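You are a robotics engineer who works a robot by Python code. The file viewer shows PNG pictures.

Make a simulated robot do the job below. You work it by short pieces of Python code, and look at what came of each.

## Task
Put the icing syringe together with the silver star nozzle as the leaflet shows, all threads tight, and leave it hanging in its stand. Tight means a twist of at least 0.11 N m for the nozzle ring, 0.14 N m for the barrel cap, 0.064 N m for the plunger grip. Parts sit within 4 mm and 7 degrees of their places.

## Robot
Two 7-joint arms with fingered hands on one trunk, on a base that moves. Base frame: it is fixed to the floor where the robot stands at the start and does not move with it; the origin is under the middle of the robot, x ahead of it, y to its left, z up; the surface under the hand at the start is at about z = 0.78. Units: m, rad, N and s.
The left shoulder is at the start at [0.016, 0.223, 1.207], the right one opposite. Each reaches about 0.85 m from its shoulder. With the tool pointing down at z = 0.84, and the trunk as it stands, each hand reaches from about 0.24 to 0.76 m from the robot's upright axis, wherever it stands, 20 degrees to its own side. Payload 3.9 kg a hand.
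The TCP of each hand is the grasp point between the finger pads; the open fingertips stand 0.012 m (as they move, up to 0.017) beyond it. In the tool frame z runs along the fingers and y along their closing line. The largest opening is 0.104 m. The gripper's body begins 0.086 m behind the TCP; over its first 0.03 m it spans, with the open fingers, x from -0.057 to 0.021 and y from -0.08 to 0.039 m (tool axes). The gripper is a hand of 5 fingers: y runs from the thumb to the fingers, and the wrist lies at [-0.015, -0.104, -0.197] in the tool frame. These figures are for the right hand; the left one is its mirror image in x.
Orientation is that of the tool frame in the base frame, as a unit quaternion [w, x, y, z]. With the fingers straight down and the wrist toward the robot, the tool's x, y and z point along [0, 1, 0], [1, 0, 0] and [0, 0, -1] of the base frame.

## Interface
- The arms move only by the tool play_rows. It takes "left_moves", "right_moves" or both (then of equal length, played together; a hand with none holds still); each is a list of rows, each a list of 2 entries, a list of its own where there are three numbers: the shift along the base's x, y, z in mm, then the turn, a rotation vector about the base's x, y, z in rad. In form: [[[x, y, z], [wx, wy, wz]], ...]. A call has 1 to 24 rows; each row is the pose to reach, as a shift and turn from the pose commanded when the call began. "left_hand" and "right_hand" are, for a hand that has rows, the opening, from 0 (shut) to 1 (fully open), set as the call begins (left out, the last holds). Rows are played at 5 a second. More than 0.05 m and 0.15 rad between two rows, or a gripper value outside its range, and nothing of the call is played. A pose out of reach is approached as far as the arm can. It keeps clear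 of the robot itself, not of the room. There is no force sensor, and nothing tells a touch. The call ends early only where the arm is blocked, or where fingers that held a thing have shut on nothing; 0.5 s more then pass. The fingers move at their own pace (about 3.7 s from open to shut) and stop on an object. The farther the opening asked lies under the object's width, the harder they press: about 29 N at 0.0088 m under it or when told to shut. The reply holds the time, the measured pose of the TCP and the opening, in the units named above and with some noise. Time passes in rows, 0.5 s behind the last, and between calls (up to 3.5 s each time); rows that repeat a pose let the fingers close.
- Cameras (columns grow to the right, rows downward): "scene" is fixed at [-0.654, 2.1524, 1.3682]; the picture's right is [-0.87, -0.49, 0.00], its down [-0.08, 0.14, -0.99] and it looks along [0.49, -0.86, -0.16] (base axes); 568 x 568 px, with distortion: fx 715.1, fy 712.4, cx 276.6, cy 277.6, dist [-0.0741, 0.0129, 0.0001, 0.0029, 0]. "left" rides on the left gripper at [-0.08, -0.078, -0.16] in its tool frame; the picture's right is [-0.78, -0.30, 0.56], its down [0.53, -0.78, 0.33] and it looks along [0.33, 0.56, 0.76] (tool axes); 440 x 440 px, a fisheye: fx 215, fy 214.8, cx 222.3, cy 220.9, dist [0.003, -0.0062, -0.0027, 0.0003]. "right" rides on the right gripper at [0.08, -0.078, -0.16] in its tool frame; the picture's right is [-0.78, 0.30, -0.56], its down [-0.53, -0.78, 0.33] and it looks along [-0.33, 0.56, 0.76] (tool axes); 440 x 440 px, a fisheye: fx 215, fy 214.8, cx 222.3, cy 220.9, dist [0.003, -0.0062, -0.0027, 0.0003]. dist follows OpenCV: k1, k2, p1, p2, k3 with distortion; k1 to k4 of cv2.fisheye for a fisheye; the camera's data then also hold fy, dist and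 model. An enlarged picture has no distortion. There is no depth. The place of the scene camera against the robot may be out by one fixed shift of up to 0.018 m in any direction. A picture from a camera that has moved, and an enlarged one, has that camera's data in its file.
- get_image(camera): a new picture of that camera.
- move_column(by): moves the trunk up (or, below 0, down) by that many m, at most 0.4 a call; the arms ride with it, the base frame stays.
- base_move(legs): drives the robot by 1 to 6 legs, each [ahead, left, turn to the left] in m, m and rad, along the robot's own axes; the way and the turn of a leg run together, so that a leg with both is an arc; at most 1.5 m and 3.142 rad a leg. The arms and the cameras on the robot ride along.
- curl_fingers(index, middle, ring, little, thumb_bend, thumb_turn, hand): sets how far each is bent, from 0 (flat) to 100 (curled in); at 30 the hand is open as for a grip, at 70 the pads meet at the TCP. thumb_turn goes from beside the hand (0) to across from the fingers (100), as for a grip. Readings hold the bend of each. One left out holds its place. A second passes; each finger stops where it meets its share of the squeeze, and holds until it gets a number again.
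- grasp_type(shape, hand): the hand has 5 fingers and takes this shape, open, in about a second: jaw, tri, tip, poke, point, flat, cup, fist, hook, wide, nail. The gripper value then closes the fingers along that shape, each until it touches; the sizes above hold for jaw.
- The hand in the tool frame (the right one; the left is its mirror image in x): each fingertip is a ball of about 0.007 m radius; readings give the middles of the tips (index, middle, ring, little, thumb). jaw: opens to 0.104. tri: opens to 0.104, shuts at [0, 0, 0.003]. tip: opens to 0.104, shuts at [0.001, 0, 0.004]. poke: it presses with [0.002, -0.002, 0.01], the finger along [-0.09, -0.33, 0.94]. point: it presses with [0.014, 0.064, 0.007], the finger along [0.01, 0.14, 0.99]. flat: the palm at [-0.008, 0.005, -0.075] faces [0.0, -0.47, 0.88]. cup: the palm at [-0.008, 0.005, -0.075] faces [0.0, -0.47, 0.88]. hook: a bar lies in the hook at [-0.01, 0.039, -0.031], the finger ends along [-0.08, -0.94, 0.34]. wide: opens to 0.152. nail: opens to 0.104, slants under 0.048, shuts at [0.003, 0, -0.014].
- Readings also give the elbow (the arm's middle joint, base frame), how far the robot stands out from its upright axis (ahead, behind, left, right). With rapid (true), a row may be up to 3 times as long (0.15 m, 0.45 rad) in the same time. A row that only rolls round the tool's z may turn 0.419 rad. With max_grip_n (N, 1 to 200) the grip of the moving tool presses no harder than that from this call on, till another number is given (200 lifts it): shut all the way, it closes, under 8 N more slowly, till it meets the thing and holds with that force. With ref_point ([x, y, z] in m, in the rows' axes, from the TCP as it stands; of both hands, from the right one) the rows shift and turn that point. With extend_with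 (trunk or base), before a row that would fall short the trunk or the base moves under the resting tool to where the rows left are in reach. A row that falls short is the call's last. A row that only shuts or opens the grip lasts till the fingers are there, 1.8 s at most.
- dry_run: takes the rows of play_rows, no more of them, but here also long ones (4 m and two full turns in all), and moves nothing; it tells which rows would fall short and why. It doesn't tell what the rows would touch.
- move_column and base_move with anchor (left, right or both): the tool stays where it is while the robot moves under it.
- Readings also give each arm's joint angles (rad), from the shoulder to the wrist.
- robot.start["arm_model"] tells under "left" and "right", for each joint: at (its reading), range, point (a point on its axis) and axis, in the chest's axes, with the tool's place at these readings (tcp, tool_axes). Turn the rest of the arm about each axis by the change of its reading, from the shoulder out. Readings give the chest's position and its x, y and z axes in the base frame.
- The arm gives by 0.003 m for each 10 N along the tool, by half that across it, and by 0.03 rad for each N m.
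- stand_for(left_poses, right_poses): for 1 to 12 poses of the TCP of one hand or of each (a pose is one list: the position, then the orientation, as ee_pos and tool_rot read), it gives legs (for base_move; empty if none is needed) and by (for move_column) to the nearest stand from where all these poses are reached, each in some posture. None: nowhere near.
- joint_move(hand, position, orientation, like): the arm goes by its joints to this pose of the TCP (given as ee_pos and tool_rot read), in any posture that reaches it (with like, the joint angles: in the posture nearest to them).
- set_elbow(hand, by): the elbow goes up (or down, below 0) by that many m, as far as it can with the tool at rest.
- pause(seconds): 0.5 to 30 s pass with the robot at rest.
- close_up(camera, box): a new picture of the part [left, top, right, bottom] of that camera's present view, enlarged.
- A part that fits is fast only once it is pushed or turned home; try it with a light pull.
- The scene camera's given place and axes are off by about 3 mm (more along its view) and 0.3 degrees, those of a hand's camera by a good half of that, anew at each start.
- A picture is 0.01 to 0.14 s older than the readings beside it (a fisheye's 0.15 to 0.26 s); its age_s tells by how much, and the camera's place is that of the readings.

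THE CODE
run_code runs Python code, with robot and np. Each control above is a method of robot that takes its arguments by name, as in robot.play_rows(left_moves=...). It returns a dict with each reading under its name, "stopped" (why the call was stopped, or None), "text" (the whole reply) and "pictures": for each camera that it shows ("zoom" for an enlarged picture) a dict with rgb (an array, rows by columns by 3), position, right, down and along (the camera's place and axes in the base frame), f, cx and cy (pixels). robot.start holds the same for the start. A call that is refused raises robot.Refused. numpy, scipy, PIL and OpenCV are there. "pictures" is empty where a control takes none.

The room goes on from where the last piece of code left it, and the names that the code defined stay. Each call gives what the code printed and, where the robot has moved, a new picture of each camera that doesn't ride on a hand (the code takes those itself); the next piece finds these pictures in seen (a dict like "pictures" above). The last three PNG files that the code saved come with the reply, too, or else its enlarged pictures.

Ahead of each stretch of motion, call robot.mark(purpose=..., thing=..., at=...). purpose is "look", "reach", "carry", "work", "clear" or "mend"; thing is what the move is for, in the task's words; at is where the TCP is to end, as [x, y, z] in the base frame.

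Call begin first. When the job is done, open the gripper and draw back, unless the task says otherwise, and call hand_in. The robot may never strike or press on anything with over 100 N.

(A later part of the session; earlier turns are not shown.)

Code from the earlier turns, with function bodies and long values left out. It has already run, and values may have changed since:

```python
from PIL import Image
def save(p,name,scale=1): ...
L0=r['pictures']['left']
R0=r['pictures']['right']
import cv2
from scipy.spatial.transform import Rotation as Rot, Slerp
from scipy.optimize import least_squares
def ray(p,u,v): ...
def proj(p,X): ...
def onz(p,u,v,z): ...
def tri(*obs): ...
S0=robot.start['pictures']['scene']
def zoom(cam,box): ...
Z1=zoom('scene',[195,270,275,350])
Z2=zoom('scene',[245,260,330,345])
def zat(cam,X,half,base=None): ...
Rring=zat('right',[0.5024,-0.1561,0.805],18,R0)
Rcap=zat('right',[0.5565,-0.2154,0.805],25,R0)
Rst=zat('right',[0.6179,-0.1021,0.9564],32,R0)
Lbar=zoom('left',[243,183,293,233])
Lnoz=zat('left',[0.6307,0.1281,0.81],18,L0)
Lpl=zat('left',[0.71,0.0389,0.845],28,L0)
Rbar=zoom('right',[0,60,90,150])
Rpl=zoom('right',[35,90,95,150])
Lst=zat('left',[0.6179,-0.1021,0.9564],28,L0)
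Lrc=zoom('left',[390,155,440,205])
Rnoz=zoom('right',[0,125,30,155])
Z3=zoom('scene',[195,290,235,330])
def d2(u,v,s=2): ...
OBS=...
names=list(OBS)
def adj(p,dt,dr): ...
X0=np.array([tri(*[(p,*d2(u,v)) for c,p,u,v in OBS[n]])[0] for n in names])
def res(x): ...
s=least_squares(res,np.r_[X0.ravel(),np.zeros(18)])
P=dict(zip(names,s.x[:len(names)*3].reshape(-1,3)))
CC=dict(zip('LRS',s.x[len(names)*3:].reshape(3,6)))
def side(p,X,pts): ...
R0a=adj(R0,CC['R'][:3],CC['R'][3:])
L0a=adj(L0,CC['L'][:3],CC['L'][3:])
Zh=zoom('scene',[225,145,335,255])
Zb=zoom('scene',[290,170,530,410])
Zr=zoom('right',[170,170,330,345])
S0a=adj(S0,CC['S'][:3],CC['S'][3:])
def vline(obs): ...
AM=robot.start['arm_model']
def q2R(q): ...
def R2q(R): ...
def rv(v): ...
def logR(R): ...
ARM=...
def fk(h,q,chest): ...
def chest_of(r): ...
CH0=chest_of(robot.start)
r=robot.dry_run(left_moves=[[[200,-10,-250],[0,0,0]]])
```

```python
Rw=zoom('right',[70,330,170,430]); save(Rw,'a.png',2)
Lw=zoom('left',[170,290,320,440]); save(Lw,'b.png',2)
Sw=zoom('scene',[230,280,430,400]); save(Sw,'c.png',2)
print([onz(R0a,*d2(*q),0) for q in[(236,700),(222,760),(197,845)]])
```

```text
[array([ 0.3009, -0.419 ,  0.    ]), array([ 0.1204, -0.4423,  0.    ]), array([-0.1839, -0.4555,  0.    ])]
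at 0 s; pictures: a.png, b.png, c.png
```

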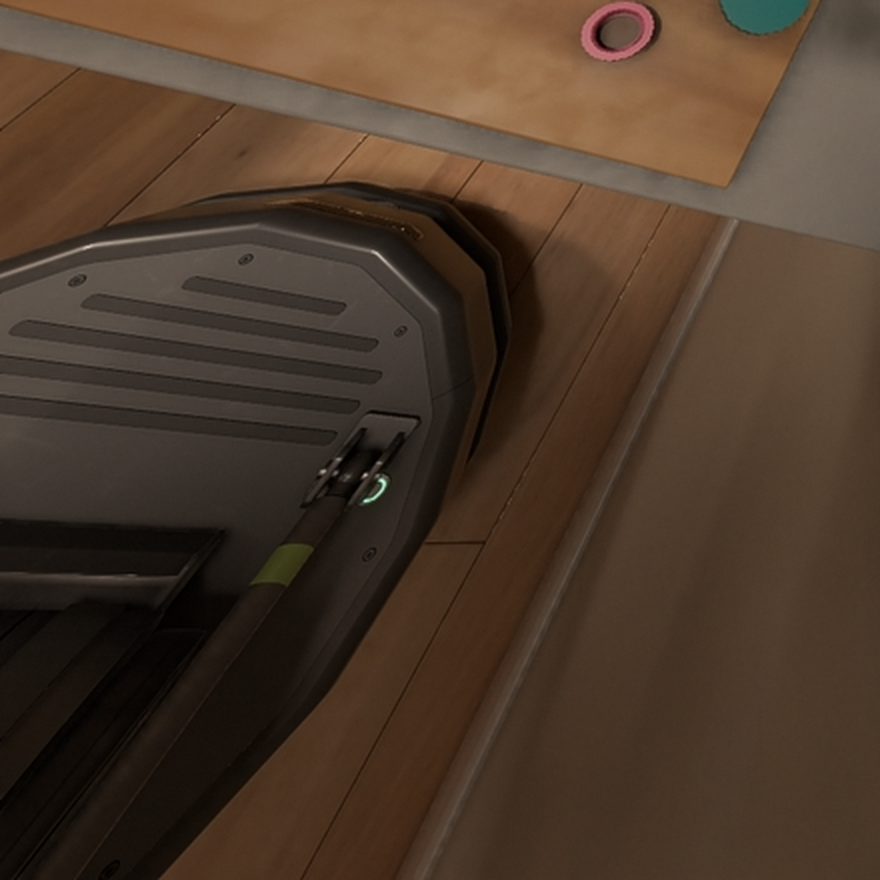

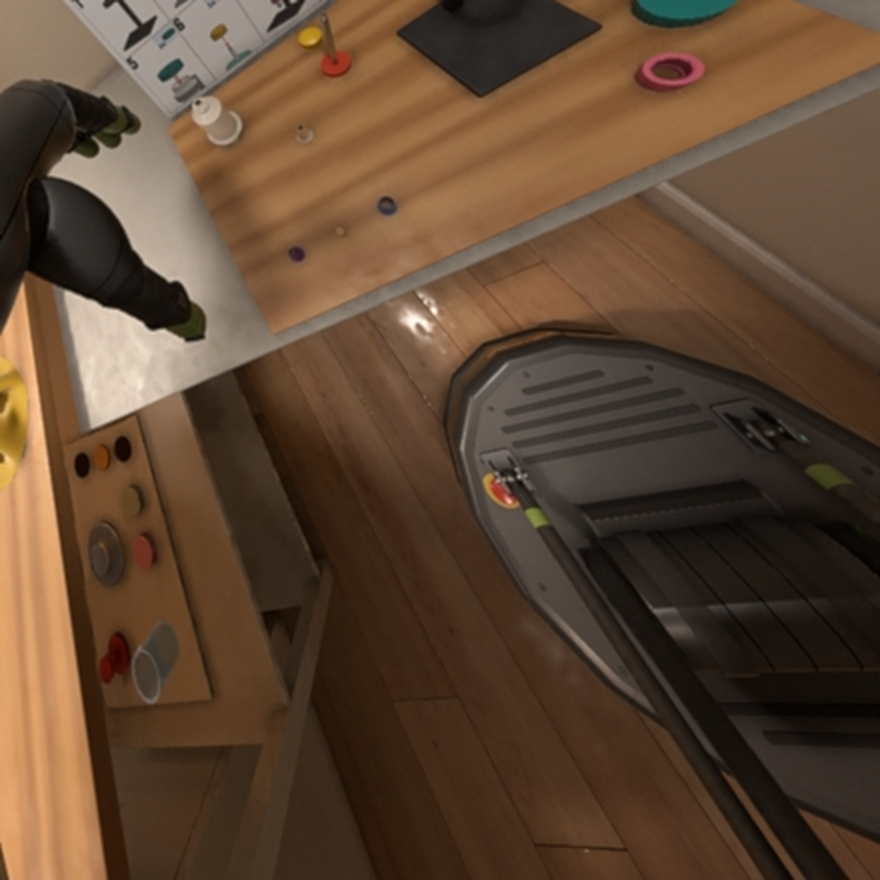

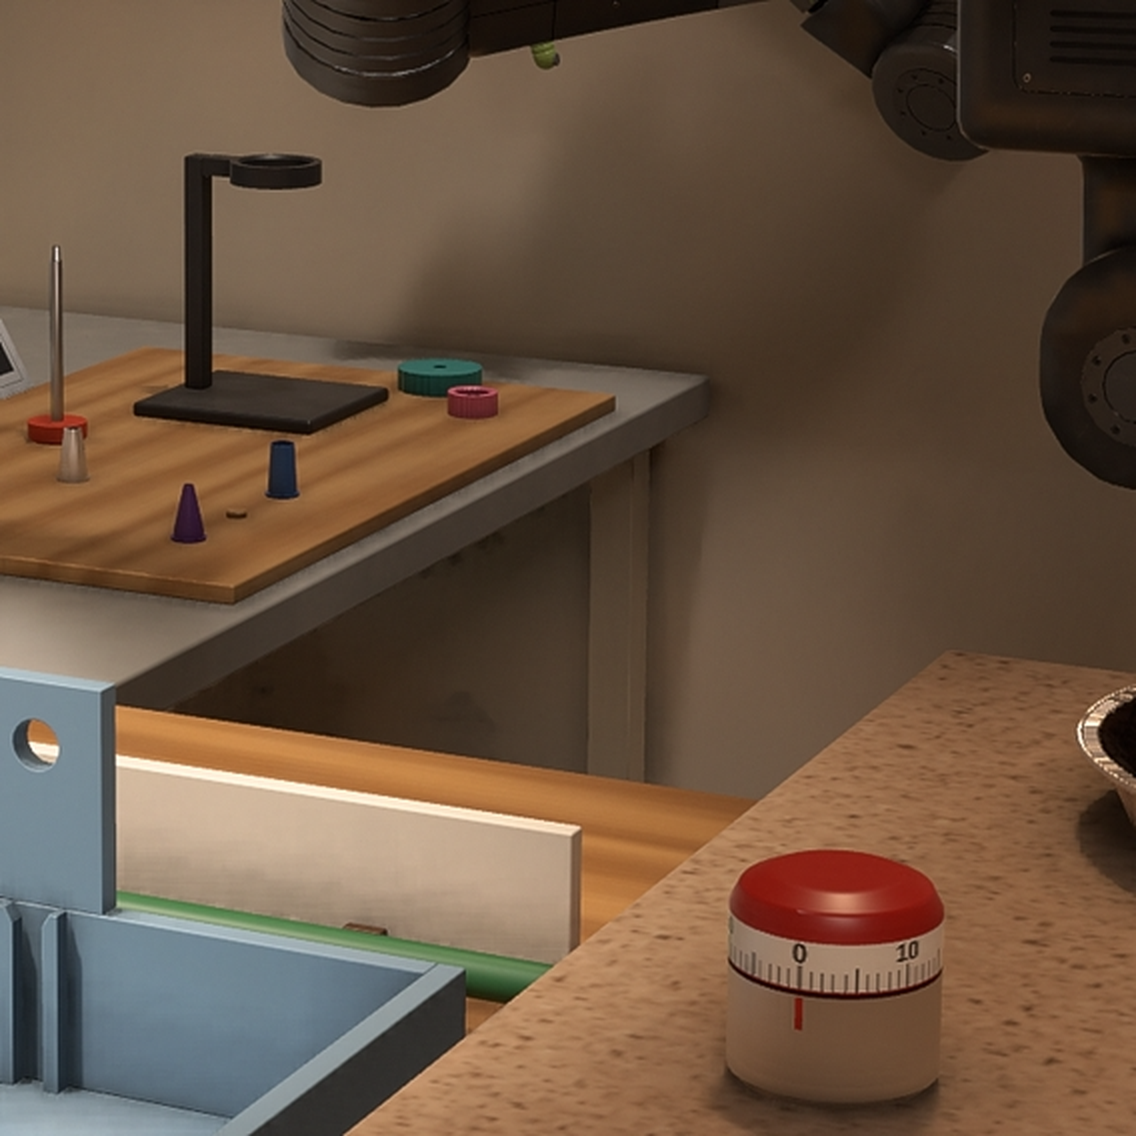

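```python
def Rx(a): return rv([a,0,0])
def Ry(a): return rv([0,a,0])
def Rz(a): return rv([0,0,a])
D=np.deg2rad
RD=np.array([[0,1,0],[1,0,0],[0,0,-1.]])
def down(yaw): return Rz(D(yaw))@RD
def sideR(h,head,tilt,index_up):
    z=np.array([np.cos(D(head))*np.cos(D(tilt)),np.sin(D(head))*np.cos(D(tilt)),-np.sin(D(tilt))])
    up=np.array([0,0,1.])-z*z[2]; up/=np.linalg.norm(up)
    x=up*(1 if index_up else -1)*(1 if h=='right' else -1)
    return np.stack([x,np.cross(z,x),z],1)
RT0=np.array([[0,.7996,-.6006],[1,0,0],[0,-.6006,-.7996]])
U=np.array([.0205,0,-.3276]);F_=np.array([-.0196,0,-.3025])
_j4=np.linspace(0.13,2.513,400); _d=np.array([np.linalg.norm(U+Ry(-a)@F_) for a in _j4])
def chest_at(x,y,hd,dz=0): 
    R=Rz(D(hd)); return (np.array([x,y,0])+R@np.array([-.0214,0,1.2059+dz]),R@CH0[1])
def ik(h,p,R,chest,sw,flip=False):
    s=1 if h=='left' else -1
    W=chest[1].T@(p+R@np.array([s*.015,-.1045,-.1972])-chest[0]); S=np.array([.038,s*.223,.0006]); v=W-S; d=np.linalg.norm(v)
    if d>_d[0] or d<_d[-1]: return None
    j4=np.interp(-d,-_d,_j4); w0=U+Ry(-j4)@F_; a0=w0/np.linalg.norm(w0); b0=U-a0*(U@a0); b0/=np.linalg.norm(b0)
    a=v/d; b=np.array([0,0,-1.])+a*a[2]; b/=np.linalg.norm(b); b=rv(a*s*D(sw))@b
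    M=np.stack([a,b,np.cross(a,b)],1)@np.stack([a0,b0,np.cross(a0,b0)],1).T
    e=Rot.from_matrix(M).as_euler('YXZ'); N=(M@Ry(-j4)).T@chest[1].T@R@RT0.T
    w=Rot.from_matrix(N).as_euler('ZYZ')
    if flip: w=np.array([w[0]-np.sign(w[0])*np.pi,-w[1],w[2]-np.sign(w[2])*np.pi])
    q=np.array([-e[0],s*e[1],s*e[2],j4,s*w[0],-w[1],s*w[2]])
    return q,chest[0]+chest[1]@(S+M@U)
def swivel(h,q,chest):
    s=1 if h=='left' else -1
    _,_,pts,_=fk(h,q,(np.zeros(3),np.eye(3))); v=pts[5]-pts[1]; a=v/np.linalg.norm(v); b=np.array([0,0,-1.])+a*a[2]; b/=np.linalg.norm(b); e=pts[3]-pts[1]
    return s*np.rad2deg(np.arctan2(e@np.cross(a,b),e@b))
def margin(h,q): rg=ARM[h]['rg']; return np.minimum(q-rg[:,0],rg[:,1]-q).min()
for h in('left','right'):
    q=robot.start[h+'_joint angles']; sw=swivel(h,q,CH0); print(sw,q,ik(h,np.array(robot.start[h+'_ee_pos']),RD,CH0,sw))
def swr(h,p,R,ch,m=0.12):
    ok=[]
    for sw in range(-20,121,10):
        o=ik(h,np.array(p),R,ch,sw)
        if o is not None and margin(h,o[0])>m and o[0][3]>0.45: ok.append(sw)
    return (min(ok),max(ok)) if ok else None
ST=P['stand'].copy()
for b in[(0.15,0.15,-25,0),(0.15,0.15,-25,.06),(0.14,0.10,-25,.06),(0.16,0.10,-20,.06),(0.16,0.13,-30,.06)]:
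    ch=chest_at(*b); print(b)
    for z in(0.975,1.025,1.10):
        print('  L',z,[(y,swr('left',[ST[0],ST[1],z],down(y),ch)) for y in range(-180,61,20)])
    print('  R',[(y,swr('right',[ST[0],ST[1],1.09],down(y),ch)) for y in range(-40,61,20)])
    print('  Lcap',[(y,swr('left',[.556,-.216,.805],down(y),ch)) for y in range(-100,21,20)])
    print('  Rring',[(y,swr('right',[.501,-.157,.803],sideR('right',y,25,False),ch)) for y in range(-60,21,20)])
    print('  Rund',[(y,swr('right',[ST[0],ST[1],.86],sideR('right',y,25,False),ch)) for y in range(-60,21,20)])
    print('  Rbar',[(y,swr('right',[ST[0],ST[1],.92],sideR('right',y,0,True),ch)) for y in range(-20,61,20)])
```

```text
56.32665473851183 [1.29, 0.771, -0.726, 1.911, 0.995, -1.826, 0.782] (array([ 1.2919,  0.7674, -0.7286,  1.9026,  0.9908, -1.8231,  0.7772]), array([0.2543, 0.441 , 1.1478]))
27.609063941640716 [0.824, 0.447, -0.246, 1.688, 0.476, -1.726, 0.276] (array([ 0.8255,  0.4473, -0.2455,  1.6831,  0.4761, -1.7218,  0.2728]), array([ 0.2437, -0.3598,  1.0138]))
(0.15, 0.15, -25, 0)
  L 0.975 [(-180, None), (-160, None), (-140, (20, 120)), (-120, (0, 120)), (-100, (0, 120)), (-80, (0, 120)), (-60, (0, 120)), (-40, (10, 120)), (-20, (10, 120)), (0, (70, 120)), (20, (90, 120)), (40, (100, 120)), (60, None)]
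  L 1.025 [(-180, None), (-160, None), (-140, (30, 120)), (-120, (10, 120)), (-100, (0, 120)), (-80, (0, 120)), (-60, (10, 120)), (-40, (10, 120)), (-20, (50, 120)), (0, (80, 120)), (20, (100, 120)), (40, (110, 120)), (60, None)]
  L 1.1 [(-180, None), (-160, None), (-140, (40, 110)), (-120, (30, 120)), (-100, (20, 120)), (-80, (10, 120)), (-60, (20, 120)), (-40, (40, 120)), (-20, (60, 120)), (0, (90, 120)), (20, (100, 120)), (40, (120, 120)), (60, None)]
  R [(-40, (80, 120)), (-20, (50, 120)), (0, (30, 120)), (20, (20, 120)), (40, (20, 120)), (60, (30, 120))]
  Lcap [(-100, (20, 120)), (-80, (20, 120)), (-60, (20, 120)), (-40, (30, 120)), (-20, (60, 80)), (0, None), (20, None)]
  Rring [(-60, (-20, 110)), (-40, (-20, 120)), (-20, (-20, 120)), (0, (-20, 120)), (20, (0, 50))]
  Rund [(-60, (-10, 120)), (-40, (-10, 120)), (-20, (-10, 120)), (0, (-20, 120)), (20, (-20, 70))]
  Rbar [(-20, None), (0, (80, 120)), (20, (-20, 120)), (40, (-20, 120)), (60, (-20, 120))]
(0.15, 0.15, -25, 0.06)
  L 0.975 [(-180, None), (-160, None), (-140, (0, 120)), (-120, (0, 120)), (-100, (0, 120)), (-80, (0, 120)), (-60, (0, 120)), (-40, (0, 120)), (-20, (10, 120)), (0, (20, 120)), (20, (70, 120)), (40, (90, 120)), (60, None)]
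  L 1.025 [(-180, None), (-160, None), (-140, (20, 120)), (-120, (0, 120)), (-100, (0, 120)), (-80, (0, 120)), (-60, (0, 120)), (-40, (10, 120)), (-20, (10, 120)), (0, (60, 120)), (20, (90, 120)), (40, (100, 120)), (60, None)]
  L 1.1 [(-180, None), (-160, None), (-140, (30, 120)), (-120, (20, 120)), (-100, (10, 120)), (-80, (0, 120)), (-60, (10, 120)), (-40, (10, 120)), (-20, (50, 120)), (0, (80, 120)), (20, (100, 120)), (40, (110, 120)), (60, None)]
  R [(-40, (70, 120)), (-20, (30, 120)), (0, (0, 120)), (20, (0, 120)), (40, (10, 120)), (60, (20, 120))]
  Lcap [(-100, None), (-80, (20, 120)), (-60, (30, 120)), (-40, (40, 100)), (-20, None), (0, None), (20, None)]
  Rring [(-60, (-20, 110)), (-40, (-20, 120)), (-20, (-20, 120)), (0, (0, 120)), (20, None)]
  Rund [(-60, (-10, 120)), (-40, (-20, 120)), (-20, (-20, 120)), (0, (-20, 120)), (20, (0, 50))]
  Rbar [(-20, (50, 70)), (0, (60, 120)), (20, (-10, 120)), (40, (-20, 120)), (60, (-20, 120))]
(0.14, 0.1, -25, 0.06)
  L 0.975 [(-180, None), (-160, (40, 120)), (-140, (20, 120)), (-120, (0, 120)), (-100, (-10, 120)), (-80, (-10, 120)), (-60, (0, 120)), (-40, (0, 120)), (-20, (0, 120)), (0, (10, 120)), (20, (80, 120)), (40, (100, 120)), (60, (110, 120))]
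  L 1.025 [(-180, None), (-160, (50, 120)), (-140, (30, 120)), (-120, (10, 120)), (-100, (0, 120)), (-80, (-10, 120)), (-60, (0, 120)), (-40, (0, 120)), (-20, (10, 120)), (0, (70, 120)), (20, (90, 120)), (40, (100, 120)), (60, (110, 120))]
  L 1.1 [(-180, None), (-160, (60, 120)), (-140, (40, 120)), (-120, (30, 120)), (-100, (20, 120)), (-80, (10, 120)), (-60, (10, 120)), (-40, (30, 120)), (-20, (60, 120)), (0, (80, 120)), (20, (100, 120)), (40, (110, 120)), (60, None)]
  R [(-40, (70, 120)), (-20, (40, 120)), (0, (10, 120)), (20, (0, 120)), (40, (10, 120)), (60, (10, 120))]
  Lcap [(-100, (10, 120)), (-80, (0, 120)), (-60, (10, 120)), (-40, (10, 120)), (-20, (20, 120)), (0, (60, 80)), (20, None)]
  Rring [(-60, (-20, 110)), (-40, (-20, 120)), (-20, (-20, 120)), (0, (-10, 120)), (20, None)]
  Rund [(-60, (-10, 120)), (-40, (-10, 120)), (-20, (-20, 120)), (0, (-20, 120)), (20, (-10, 120))]
  Rbar [(-20, (50, 60)), (0, (60, 110)), (20, (-20, 120)), (40, (-20, 120)), (60, (-20, 120))]
(0.16, 0.1, -20, 0.06)
  L 0.975 [(-180, None), (-160, (40, 120)), (-140, (20, 120)), (-120, (0, 120)), (-100, (0, 120)), (-80, (0, 120)), (-60, (0, 120)), (-40, (0, 120)), (-20, (10, 120)), (0, (10, 120)), (20, (80, 120)), (40, (100, 120)), (60, (110, 120))]
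  L 1.025 [(-180, None), (-160, (50, 120)), (-140, (30, 120)), (-120, (10, 120)), (-100, (0, 120)), (-80, (0, 120)), (-60, (0, 120)), (-40, (10, 120)), (-20, (10, 120)), (0, (70, 120)), (20, (90, 120)), (40, (100, 120)), (60, (110, 120))]
  L 1.1 [(-180, None), (-160, (60, 120)), (-140, (40, 120)), (-120, (30, 120)), (-100, (20, 120)), (-80, (10, 120)), (-60, (10, 120)), (-40, (30, 120)), (-20, (60, 120)), (0, (80, 120)), (20, (100, 120)), (40, (110, 120)), (60, None)]
  R [(-40, (80, 120)), (-20, (60, 120)), (0, (30, 120)), (20, (20, 120)), (40, (20, 120)), (60, (20, 120))]
  Lcap [(-100, (20, 120)), (-80, (10, 120)), (-60, (10, 120)), (-40, (20, 120)), (-20, (40, 90)), (0, None), (20, None)]
  Rring [(-60, (-20, 110)), (-40, (-20, 110)), (-20, (-20, 120)), (0, (-10, 120)), (20, None)]
  Rund [(-60, (-20, 120)), (-40, (-20, 120)), (-20, (-20, 120)), (0, (-20, 120)), (20, (-20, 120))]
  Rbar [(-20, None), (0, (60, 90)), (20, (-20, 120)), (40, (-20, 120)), (60, (-20, 120))]
(0.16, 0.13, -30, 0.06)
  L 0.975 [(-180, (60, 120)), (-160, (40, 120)), (-140, (20, 120)), (-120, (0, 120)), (-100, (-10, 120)), (-80, (-10, 120)), (-60, (0, 120)), (-40, (0, 120)), (-20, (0, 120)), (0, (10, 120)), (20, (90, 120)), (40, (100, 120)), (60, (110, 120))]
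  L 1.025 [(-180, (80, 120)), (-160, (50, 120)), (-140, (30, 120)), (-120, (10, 120)), (-100, (0, 120)), (-80, (-10, 120)), (-60, (0, 120)), (-40, (0, 120)), (-20, (10, 120)), (0, (80, 120)), (20, (100, 120)), (40, (110, 120)), (60, (120, 120))]
  L 1.1 [(-180, (100, 120)), (-160, (60, 120)), (-140, (40, 120)), (-120, (30, 120)), (-100, (20, 120)), (-80, (20, 120)), (-60, (20, 120)), (-40, (40, 120)), (-20, (70, 120)), (0, (90, 120)), (20, (100, 120)), (40, (120, 120)), (60, None)]
  R [(-40, (70, 120)), (-20, (30, 120)), (0, (10, 120)), (20, (0, 120)), (40, (10, 120)), (60, (20, 120))]
  Lcap [(-100, (0, 120)), (-80, (0, 120)), (-60, (10, 120)), (-40, (10, 120)), (-20, (20, 120)), (0, None), (20, None)]
  Rring [(-60, (-20, 110)), (-40, (-20, 120)), (-20, (-20, 120)), (0, (0, 120)), (20, None)]
  Rund [(-60, (-10, 120)), (-40, (-20, 120)), (-20, (-20, 120)), (0, (-20, 120)), (20, (-10, 120))]
  Rbar [(-20, (50, 70)), (0, (60, 110)), (20, (-10, 120)), (40, (-20, 120)), (60, (-20, 120))]
at 0 s; pictures: none, as the robot has not moved
```

```python
for i in range(4):
    p=robot.get_image(camera='left')['pictures']['left']; print(p['position'],p['right'],p['along'],p['age_s'])
print(L0['position'],L0['right'])
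Lwa=adj(Lw,CC['L'][:3],CC['L'][3:]); Rwa=adj(Rw,CC['R'][:3],CC['R'][3:])
print('wall foot',[onz(Rwa,*d2(*q),0) for q in[(712,222),(397,872)]],[onz(Lwa,*d2(*q),0) for q in[(640,195),(875,385)]])
print('left furniture',[onz(Lwa,*d2(*q),0) for q in[(237,375),(318,565),(330,570),(370,870)]])
print('base',[onz(Rwa,*d2(*q),0.05) for q in[(345,183),(455,205),(500,255),(510,330)]],[onz(Lwa,*d2(*q),0.05) for q in[(445,420),(450,375),(480,340),(560,322)]])
print('blue',tri((L0a,*d2(709,510)),(adj(Z2,CC['S'][:3],CC['S'][3:]),*d2(464,840))),'purple',tri((L0a,*d2(621,570)),(adj(Z2,CC['S'][:3],CC['S'][3:]),*d2(244,960))),'knot',tri((L0a,*d2(665,541)),(adj(Z2,CC['S'][:3],CC['S'][3:]),*d2(357,938))))
```

```text
[0.4184 0.1504 1.2969] [-0.2968 -0.7758 -0.5568] [ 0.5557  0.3339 -0.7614] 0.175
[0.4184 0.1504 1.2969] [-0.2968 -0.7758 -0.5568] [ 0.5557  0.3339 -0.7614] 0.175
[0.4184 0.1504 1.2969] [-0.2968 -0.7758 -0.5568] [ 0.5557  0.3339 -0.7614] 0.175
[0.4184 0.1504 1.2969] [-0.2968 -0.7758 -0.5568] [ 0.5557  0.3339 -0.7614] 0.175
[0.4184 0.1504 1.2969] [-0.2968 -0.7758 -0.5568]
wall foot [array([ 0.3063, -0.4015,  0.    ]), array([-0.3084, -0.4396,  0.    ])] [array([ 0.4235, -0.4173,  0.    ]), array([ 0.0471, -0.4112, -0.    ])]
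left furniture [array([0.3573, 0.6954, 0.    ]), array([-0.0735,  0.6775,  0.    ]), array([-0.0844,  0.6519,  0.    ]), array([-0.4904,  0.8201,  0.    ])]
base [array([0.2474, 0.0686, 0.05  ]), array([ 0.2533, -0.0544,  0.05  ]), array([ 0.2133, -0.1434,  0.05  ]), array([ 0.1409, -0.2131,  0.05  ])] [array([0.1446, 0.2164, 0.05  ]), array([0.2197, 0.1499, 0.05  ]), array([0.2659, 0.0485, 0.05  ]), array([ 0.2548, -0.1056,  0.05  ])]
blue (array([0.4992, 0.1019, 0.8113]), [0.0007686801375045844, 0.0007686801375046817]) purple (array([0.4933, 0.2204, 0.8065]), [0.0002364693786262614, 0.00023646937862630034]) knot (array([0.4972, 0.1612, 0.799 ]), [0.001441678765427186, 0.001441678765427201])
at 0 s; pictures: none, as the robot has not moved
```

```python
ST8={}; CMD={}; LOG=[]
def upd(r,show=True):
    for k,v in r.items():
        if k not in('pictures','text'): ST8[k]=v
    LOG.append({k:v for k,v in r.items() if k!='pictures'})
    if r.get('stopped'): print('STOPPED:',r['stopped'])
    if show:
        for h in('left','right'):
            print(h[0].upper(),ST8[h+'_ee_pos'],'w',ST8[h+'_grip_width'],'q',ST8[h+'_joint angles'],'el',ST8[h+'_elbow'],'sw %.0f'%swivel(h,ST8[h+'_joint angles'],None))
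    return r
def meas(h): return np.array(ST8[h+'_ee_pos']),q2R(ST8[h+'_tool_rot'])
upd(robot.start,False)
robot.mark(purpose='reach',thing='barrel',at=[0.7005,0.2199,0.873])
r=robot.base_move(legs=[[0.145,0.149,-0.297]]); upd(r); print(r['text'])
L1=robot.get_image(camera='left')['pictures']['left']; R1=robot.get_image(camera='right')['pictures']['right']
save(L1,'a.png',2); save(R1,'b.png',2)
```

```text
L [0.7059, 0.2034, 1.1364] w 0.1037 q [1.292, 0.77, -0.726, 1.911, 0.995, -1.827, 0.782] el [0.53, 0.4757, 1.149] sw 56
R [0.6277, -0.299, 1.0154] w 0.1036 q [0.826, 0.447, -0.246, 1.688, 0.476, -1.726, 0.274] el [0.2928, -0.2919, 1.0154] sw 28
t: 2.3
left_ee_pos: [0.7059, 0.2034, 1.1364]
left_tool_rot: [0.0, 0.802, 0.598, 0.0]
left_grip_width: 0.1037
left_shape: jaw
left_bend: [30.0, 30.0, 30.0, 30.0, 30.0, 97.0]
left_fingertips: [[-0.0066, 0.0584, 0.0033], [0.0107, 0.0584, 0.0044], [0.029, 0.0605, -0.0005], [0.0426, 0.0564, -0.0186], [-0.0001, -0.0588, 0.0018]]
left_joint angles: [1.292, 0.77, -0.726, 1.911, 0.995, -1.827, 0.782]
left_elbow: [0.53, 0.4757, 1.149]
right_ee_pos: [0.6277, -0.299, 1.0154]
right_tool_rot: [-0.001, 0.802, 0.598, 0.0]
right_grip_width: 0.1036
right_shape: jaw
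right_bend: [30.0, 30.0, 30.0, 30.0, 30.0, 97.0]
right_fingertips: [[0.0063, 0.0581, 0.0029], [-0.0107, 0.0593, 0.0046], [-0.028, 0.059, 0.0005], [-0.0432, 0.0566, -0.0189], [-0.0007, -0.059, 0.0022]]
right_joint angles: [0.826, 0.447, -0.246, 1.688, 0.476, -1.726, 0.274]
right_elbow: [0.2928, -0.2919, 1.0154]
trunk travel left (down, up): [-0.321, 0.07]
robot x, y, heading: [0.1625, 0.1265, -0.294]
stands out: [0.642, 0.354, 0.522, 0.432]
chest position: [0.142, 0.1311, 1.2069]
chest axes: [[0.9581, -0.2858, -0.0206], [0.2859, 0.9583, 0.0001], [0.0197, -0.006, 0.9998]]
at 2 s; pictures: scene, a.png, b.png
```

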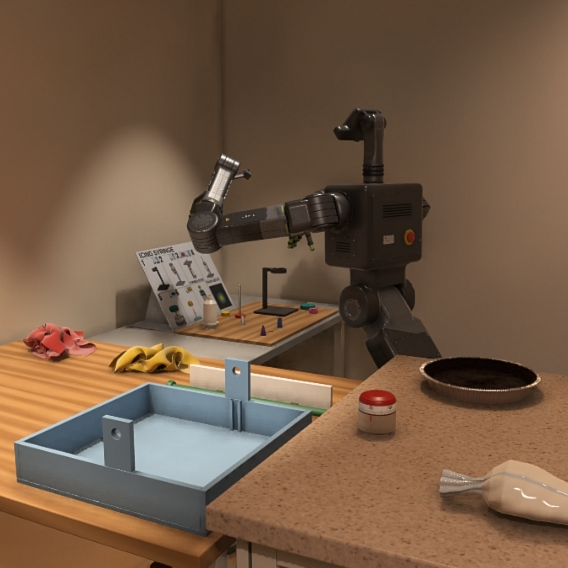

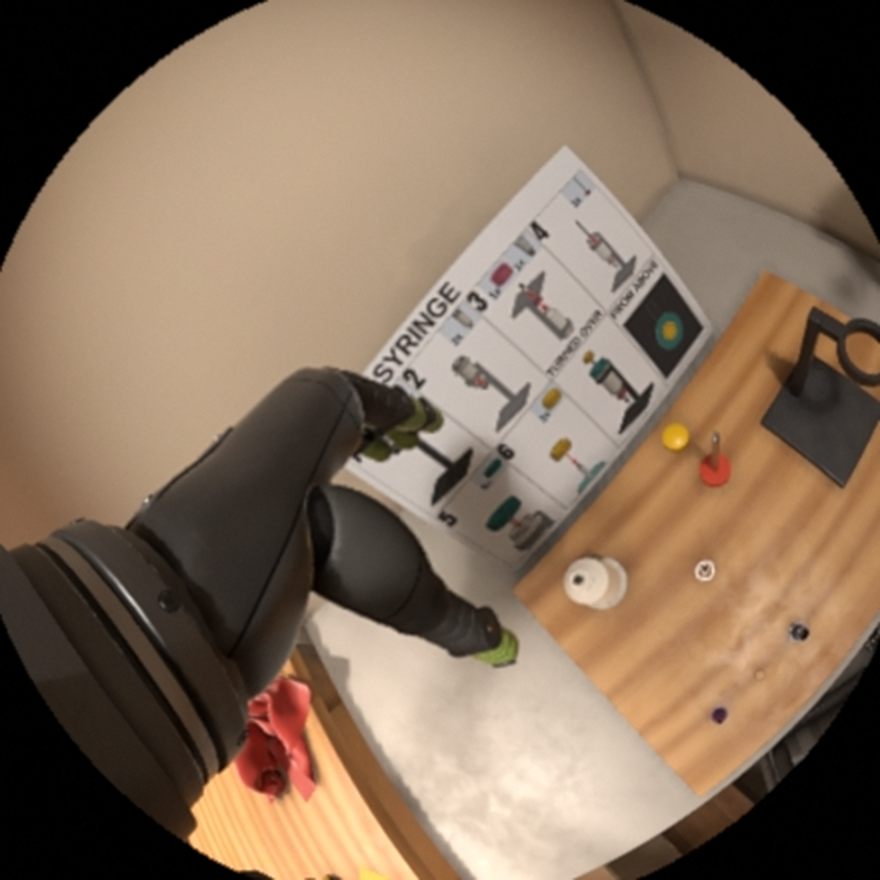

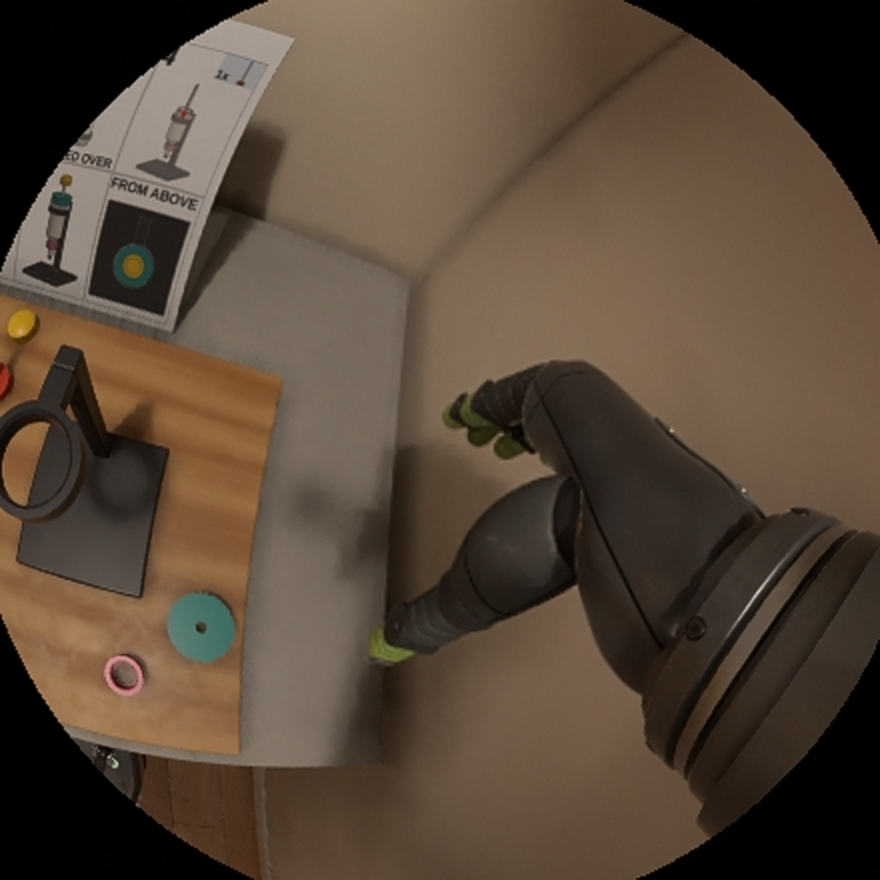

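```python
from scipy.ndimage import map_coordinates, gaussian_filter
from PIL import ImageDraw
PROF={'barrel':[(0,114.5),(4.9,114.5),(5.9,114.5),(6.9,113.3),(6.9,110.5),(9.6,110.5),(10.6,109.3),(10.6,98.5),(22.4,86),(22.4,19.4),(28.8,19.4),(28.8,15.2),(22.4,15.2),(22.4,0),(19.5,0),(19.5,84),(0,84)],
'nozzle':[(0,32.3),(5.3,32.3),(8.9,1.4),(10.3,1.4),(10.3,0),(0,0)],
'ring':[(9.1,0),(16.2,0),(16.2,14.8),(12.4,14.8),(11.2,13.4),(11.2,2),(9.1,2)],
'cap':[(23.2,0),(28.1,0),(28.1,14.6),(4.55,14.6),(4.55,11.6),(23.2,11.6)],
'grip':[(0,0),(15.9,0),(15.9,13.2),(9,18.2),(0,18.6)],
'plunger':[(0,0),(17.8,0),(18.8,1),(18.8,12.6),(3.8,12.6),(3.8,115.5),(2.75,115.5),(2.75,124.5),(0,124.5)],
'stand':[(23.2,-14),(29.8,-14),(29.8,0),(25,0),(23.2,-2)]}
ZB=0.7957
POSE={n:(np.array([P[k][0],P[k][1],ZB]),np.array([0,0,1.])) for n,k in[('barrel','bartop'),('nozzle','star'),('ring','ring'),('cap','cap'),('grip','grip'),('plunger','rodtip')]}
POSE['stand']=(P['stand'].copy(),np.array([0,0,1.]))
def camR(p): return Rot.from_matrix(np.stack([p['right'],p['down'],p['along']],1)).as_matrix()
CAL={c:np.r_[camR(p).T@CC[k][:3],camR(p).T@CC[k][3:]] for c,k,p in[('left','L',L0),('right','R',R0),('scene','S',S0)]}
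def cal(p,cam=None,c=None):
    c=CAL[cam or p['cam']] if c is None else c; R=camR(p); q=dict(p); Rn=R@rv(c[3:])
    q['position']=np.array(p['position'])+R@c[:3]; q['right'],q['down'],q['along']=Rn.T; return q
def basis(a):
    e=np.array([1.,0,0]) if abs(a[0])<.8 else np.array([0,1.,0]); e=e-a*(e@a); e/=np.linalg.norm(e); return e,np.cross(a,e)
_ras={}
def inside(n,pose,X):
    key=(n,tuple(map(tuple,PROF[n])))
    if key not in _ras:
        im=np.zeros((2000,400),np.uint8); cv2.fillPoly(im,[np.array([(r*10,(h+30)*10) for r,h in PROF[n]]).round().astype(np.int32)],1)
        _ras[key]=cv2.erode(im,np.ones((5,5),np.uint8))
    d=(X-pose[0])*1e3; h=d@pose[1]; r=np.sqrt(np.maximum((d*d).sum(-1)-h*h,0))
    return _ras[key][np.clip(((h+30)*10).astype(int),0,1999),np.clip((r*10).astype(int),0,399)]>0
def edges(n,pose,p,occ={},step=48):
    o,a=pose; e1,e2=basis(a); C=np.array(p['position']); pr=np.array(PROF[n])/1e3; out=[]
    for i,(r,h) in enumerate(pr):
        if r>0:
            for t in np.arange(step)*2*np.pi/step:
                u=np.cos(t)*e1+np.sin(t)*e2; out.append((i,i,0.,u,np.cross(a,u)))
        j=(i+1)%len(pr); r2,h2=pr[j]
        if abs(h2-h)>0.0025 and r>0:
            c=C-o; ch=c@a; cr=c-a*ch; rho=np.linalg.norm(cr); k=(r+(r2-r)/(h2-h)*(ch-h))/rho
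            if abs(k)<1:
                for sg in(1,-1):
                    u=k*cr/rho+sg*np.sqrt(1-k*k)*np.cross(a,cr/rho); m=max(3,int(abs(h2-h)/0.002))
                    for f in(np.arange(m)+.5)/m: T=u*(r2-r)+a*(h2-h); out.append((i,j,f,u,T/np.linalg.norm(T)))
    I=np.array([x[0] for x in out]);J=np.array([x[1] for x in out]);Fr=np.array([x[2] for x in out]);Uv=np.array([x[3] for x in out]);T=np.array([x[4] for x in out])
    rh=pr[I]*(1-Fr[:,None])+pr[J]*Fr[:,None]; X=o+Uv*rh[:,:1]+a*rh[:,1:]
    dv=C-X; dv/=np.linalg.norm(dv,axis=1)[:,None]; S=X[:,None]+dv[:,None]*np.arange(0.0005,0.2,0.0007)[None,:,None]
    vis=~inside(n,pose,S).any(1)
    for m,ps in occ.items():
        if m!=n: vis&=~inside(m,ps,S).any(1)
    uv=proj(p,X); W=p['rgb'].shape[0]; vis&=(uv>4).all(1)&(uv<W-5).all(1)&((X-C)@np.array(p['along'])>0.01)
    t2=proj(p,X+T*1e-4)-uv; t2/=np.linalg.norm(t2,axis=1)[:,None]+1e-12
    return dict(X=X[vis],uv=uv[vis],n=np.stack([-t2[:,1],t2[:,0]],1)[vis],I=I[vis],J=J[vis],F=Fr[vis],U=Uv[vis],rh=rh[vis])
def search(p,E,win,thr=2.5):
    im=gaussian_filter(np.asarray(p['rgb'],float),(0.8,0.8,0)); s=np.arange(-win-1,win+1.01,0.25)
    pts=E['uv'][:,None]+E['n'][:,None]*s[None,:,None]; tg=np.stack([E['n'][:,1],-E['n'][:,0]],1)[:,None]; v=0
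    for k in(-2,0,2):
        q=pts+tg*k; v=v+np.stack([map_coordinates(im[...,c],[q[...,1],q[...,0]],order=1,mode='nearest') for c in range(3)],-1)/3
    g=np.linalg.norm(v[:,4:]-v[:,:-4],axis=2); ss=s[2:-2]; k=(g*np.exp(-.5*(ss/win)**2*.6)).argmax(1); idx=np.arange(len(k))
    for _ in range(4):
        k=np.clip(k,1,len(ss)-2); k=k+(g[idx,k+1]>g[idx,k])*1-((g[idx,k-1]>g[idx,k])&(g[idx,k+1]<=g[idx,k]))*1
    gm=g[idx,k]; ok=(gm>thr)&(abs(ss[k])<win)
    green=((v[...,1]>v[...,0]*0.98)&(v[...,2]<v[...,1]*0.6)).any(1); ok&=~green
    if 'mask' in p: ok&=~p['mask'][E['uv'][:,1].round().astype(int),E['uv'][:,0].round().astype(int)]
    o={kk:x[ok] for kk,x in E.items()}; o['t']=(E['uv']+E['n']*ss[k][:,None])[ok]; return o
def mmpx(p,X): return p['f']/((X-np.array(p['position']))@np.array(p['along']))/1e3
def fit(n,pose,pics,occ={},wins=(3,1.5,.8,.5),sp=(5,5,5),sa=3.,verbose=True):
    pics=[cal(p) for p in pics]; o0,a0=pose; o,a=np.array(o0,float),np.array(a0,float); hm=np.mean([h for r,h in PROF[n]])/1e3
    for w in wins:
        M=[search(p,edges(n,(o,a),p,occ),max(1.5,w*mmpx(p,o))) for p in pics]; e1,e2=basis(a); c=o+a*hm
        def f(x):
            R=rv((x[3]*e1+x[4]*e2)*np.pi/180); r=[((proj(p,(m['X']-c)@R.T+c+x[:3]/1e3)-m['t'])*m['n']).sum(1) for p,m in zip(pics,M) if len(m['X'])]
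            r=np.concatenate(r); sc=max(0.7,w*.8); r=np.sign(r)*sc*np.sqrt(np.log1p((r/sc)**2))
            return np.r_[r,3*((c+x[:3]/1e3)-(o0+a0*hm))*1e3/np.array(sp),3*np.rad2deg(R@a-a0)/sa]
        s=least_squares(f,np.zeros(5)); x=s.x; R=rv((x[3]*e1+x[4]*e2)*np.pi/180); a=R@a; o=c+x[:3]/1e3-a*hm
    if verbose: print(n,'o',o,'a',a,'n',[len(m['X']) for m in M],'rms %.2f'%np.sqrt(np.mean(s.fun[:-6]**2)),'d mm',(o-o0)*1e3)
    return o,a
def overlay(p,poses,scale=2,pts=None):
    q=cal(p); im=Image.fromarray(np.asarray(p['rgb']).astype(np.uint8)); im=im.resize((int(im.width*scale),int(im.height*scale)),Image.LANCZOS); d=ImageDraw.Draw(im)
    for n,ps in poses.items():
        for u,v in (edges(n,ps,q,poses)['uv']+.5)*scale-.5: d.ellipse([u-1,v-1,u+1,v+1],fill=(0,255,255))
    if pts is not None:
        for u,v in (proj(q,pts)+.5)*scale-.5: d.ellipse([u-3,v-3,u+3,v+3],fill=(255,0,255))
    return im
def sheet(ims,name,cols=2,size=660):
    rows=(len(ims)+cols-1)//cols; S=Image.new('RGB',(cols*size,rows*size))
    for i,im in enumerate(ims):
        if isinstance(im,dict): im=Image.fromarray(np.asarray(im['rgb']).astype(np.uint8))
        S.paste(im.resize((size,size),Image.LANCZOS),((i%cols)*size,(i//cols)*size))
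    S.save(name)
def img(cam):
    p=dict(robot.get_image(camera=cam)['pictures'][cam]); p['cam']=cam; return p
def look(cam,X,rad,base=None):
    p=base or img(cam); X=np.array(X,float); u,v=proj(cal(p,cam),X)[0]; W=p['rgb'].shape[0]
    half=max(8,p['f']*rad/np.linalg.norm(X-p['position']))
    z=dict(zoom(cam,[max(0,u-half),max(0,v-half),min(W,u+half),min(W,v+half)])); z['cam']=cam; return z
for c,l in[('left',[L0,L1,Lbar,Lnoz,Lpl,Lst,Lrc]),('right',[R0,R1,Rring,Rcap,Rst,Rbar,Rpl,Rnoz]),('scene',[Z1,Z2,Z3])]:
    for p in l: p['cam']=c
def mid(n): return POSE[n][0]+POSE[n][1]*(min(h for r,h in PROF[n])+max(h for r,h in PROF[n]))/2e3
VIEWS=[Lbar,Lnoz,Lpl,Lst,Lrc,Rring,Rcap,Rst,Rbar,Rpl,Z1,Z2,Z3]
new=[look('left',mid('barrel'),.05),look('left',mid('nozzle'),.03),look('left',[.72,.04,.84],.07),look('right',mid('stand'),.035),look('right',mid('cap'),.04),look('right',mid('ring'),.03)]
VIEWS+=new
sheet([overlay(p,POSE) for p in new[:4]],'a.png'); sheet([overlay(p,POSE) for p in new[4:]+[Z1,Z2]],'b.png')
```

```text
at 2 s; pictures: a.png, b.png
```

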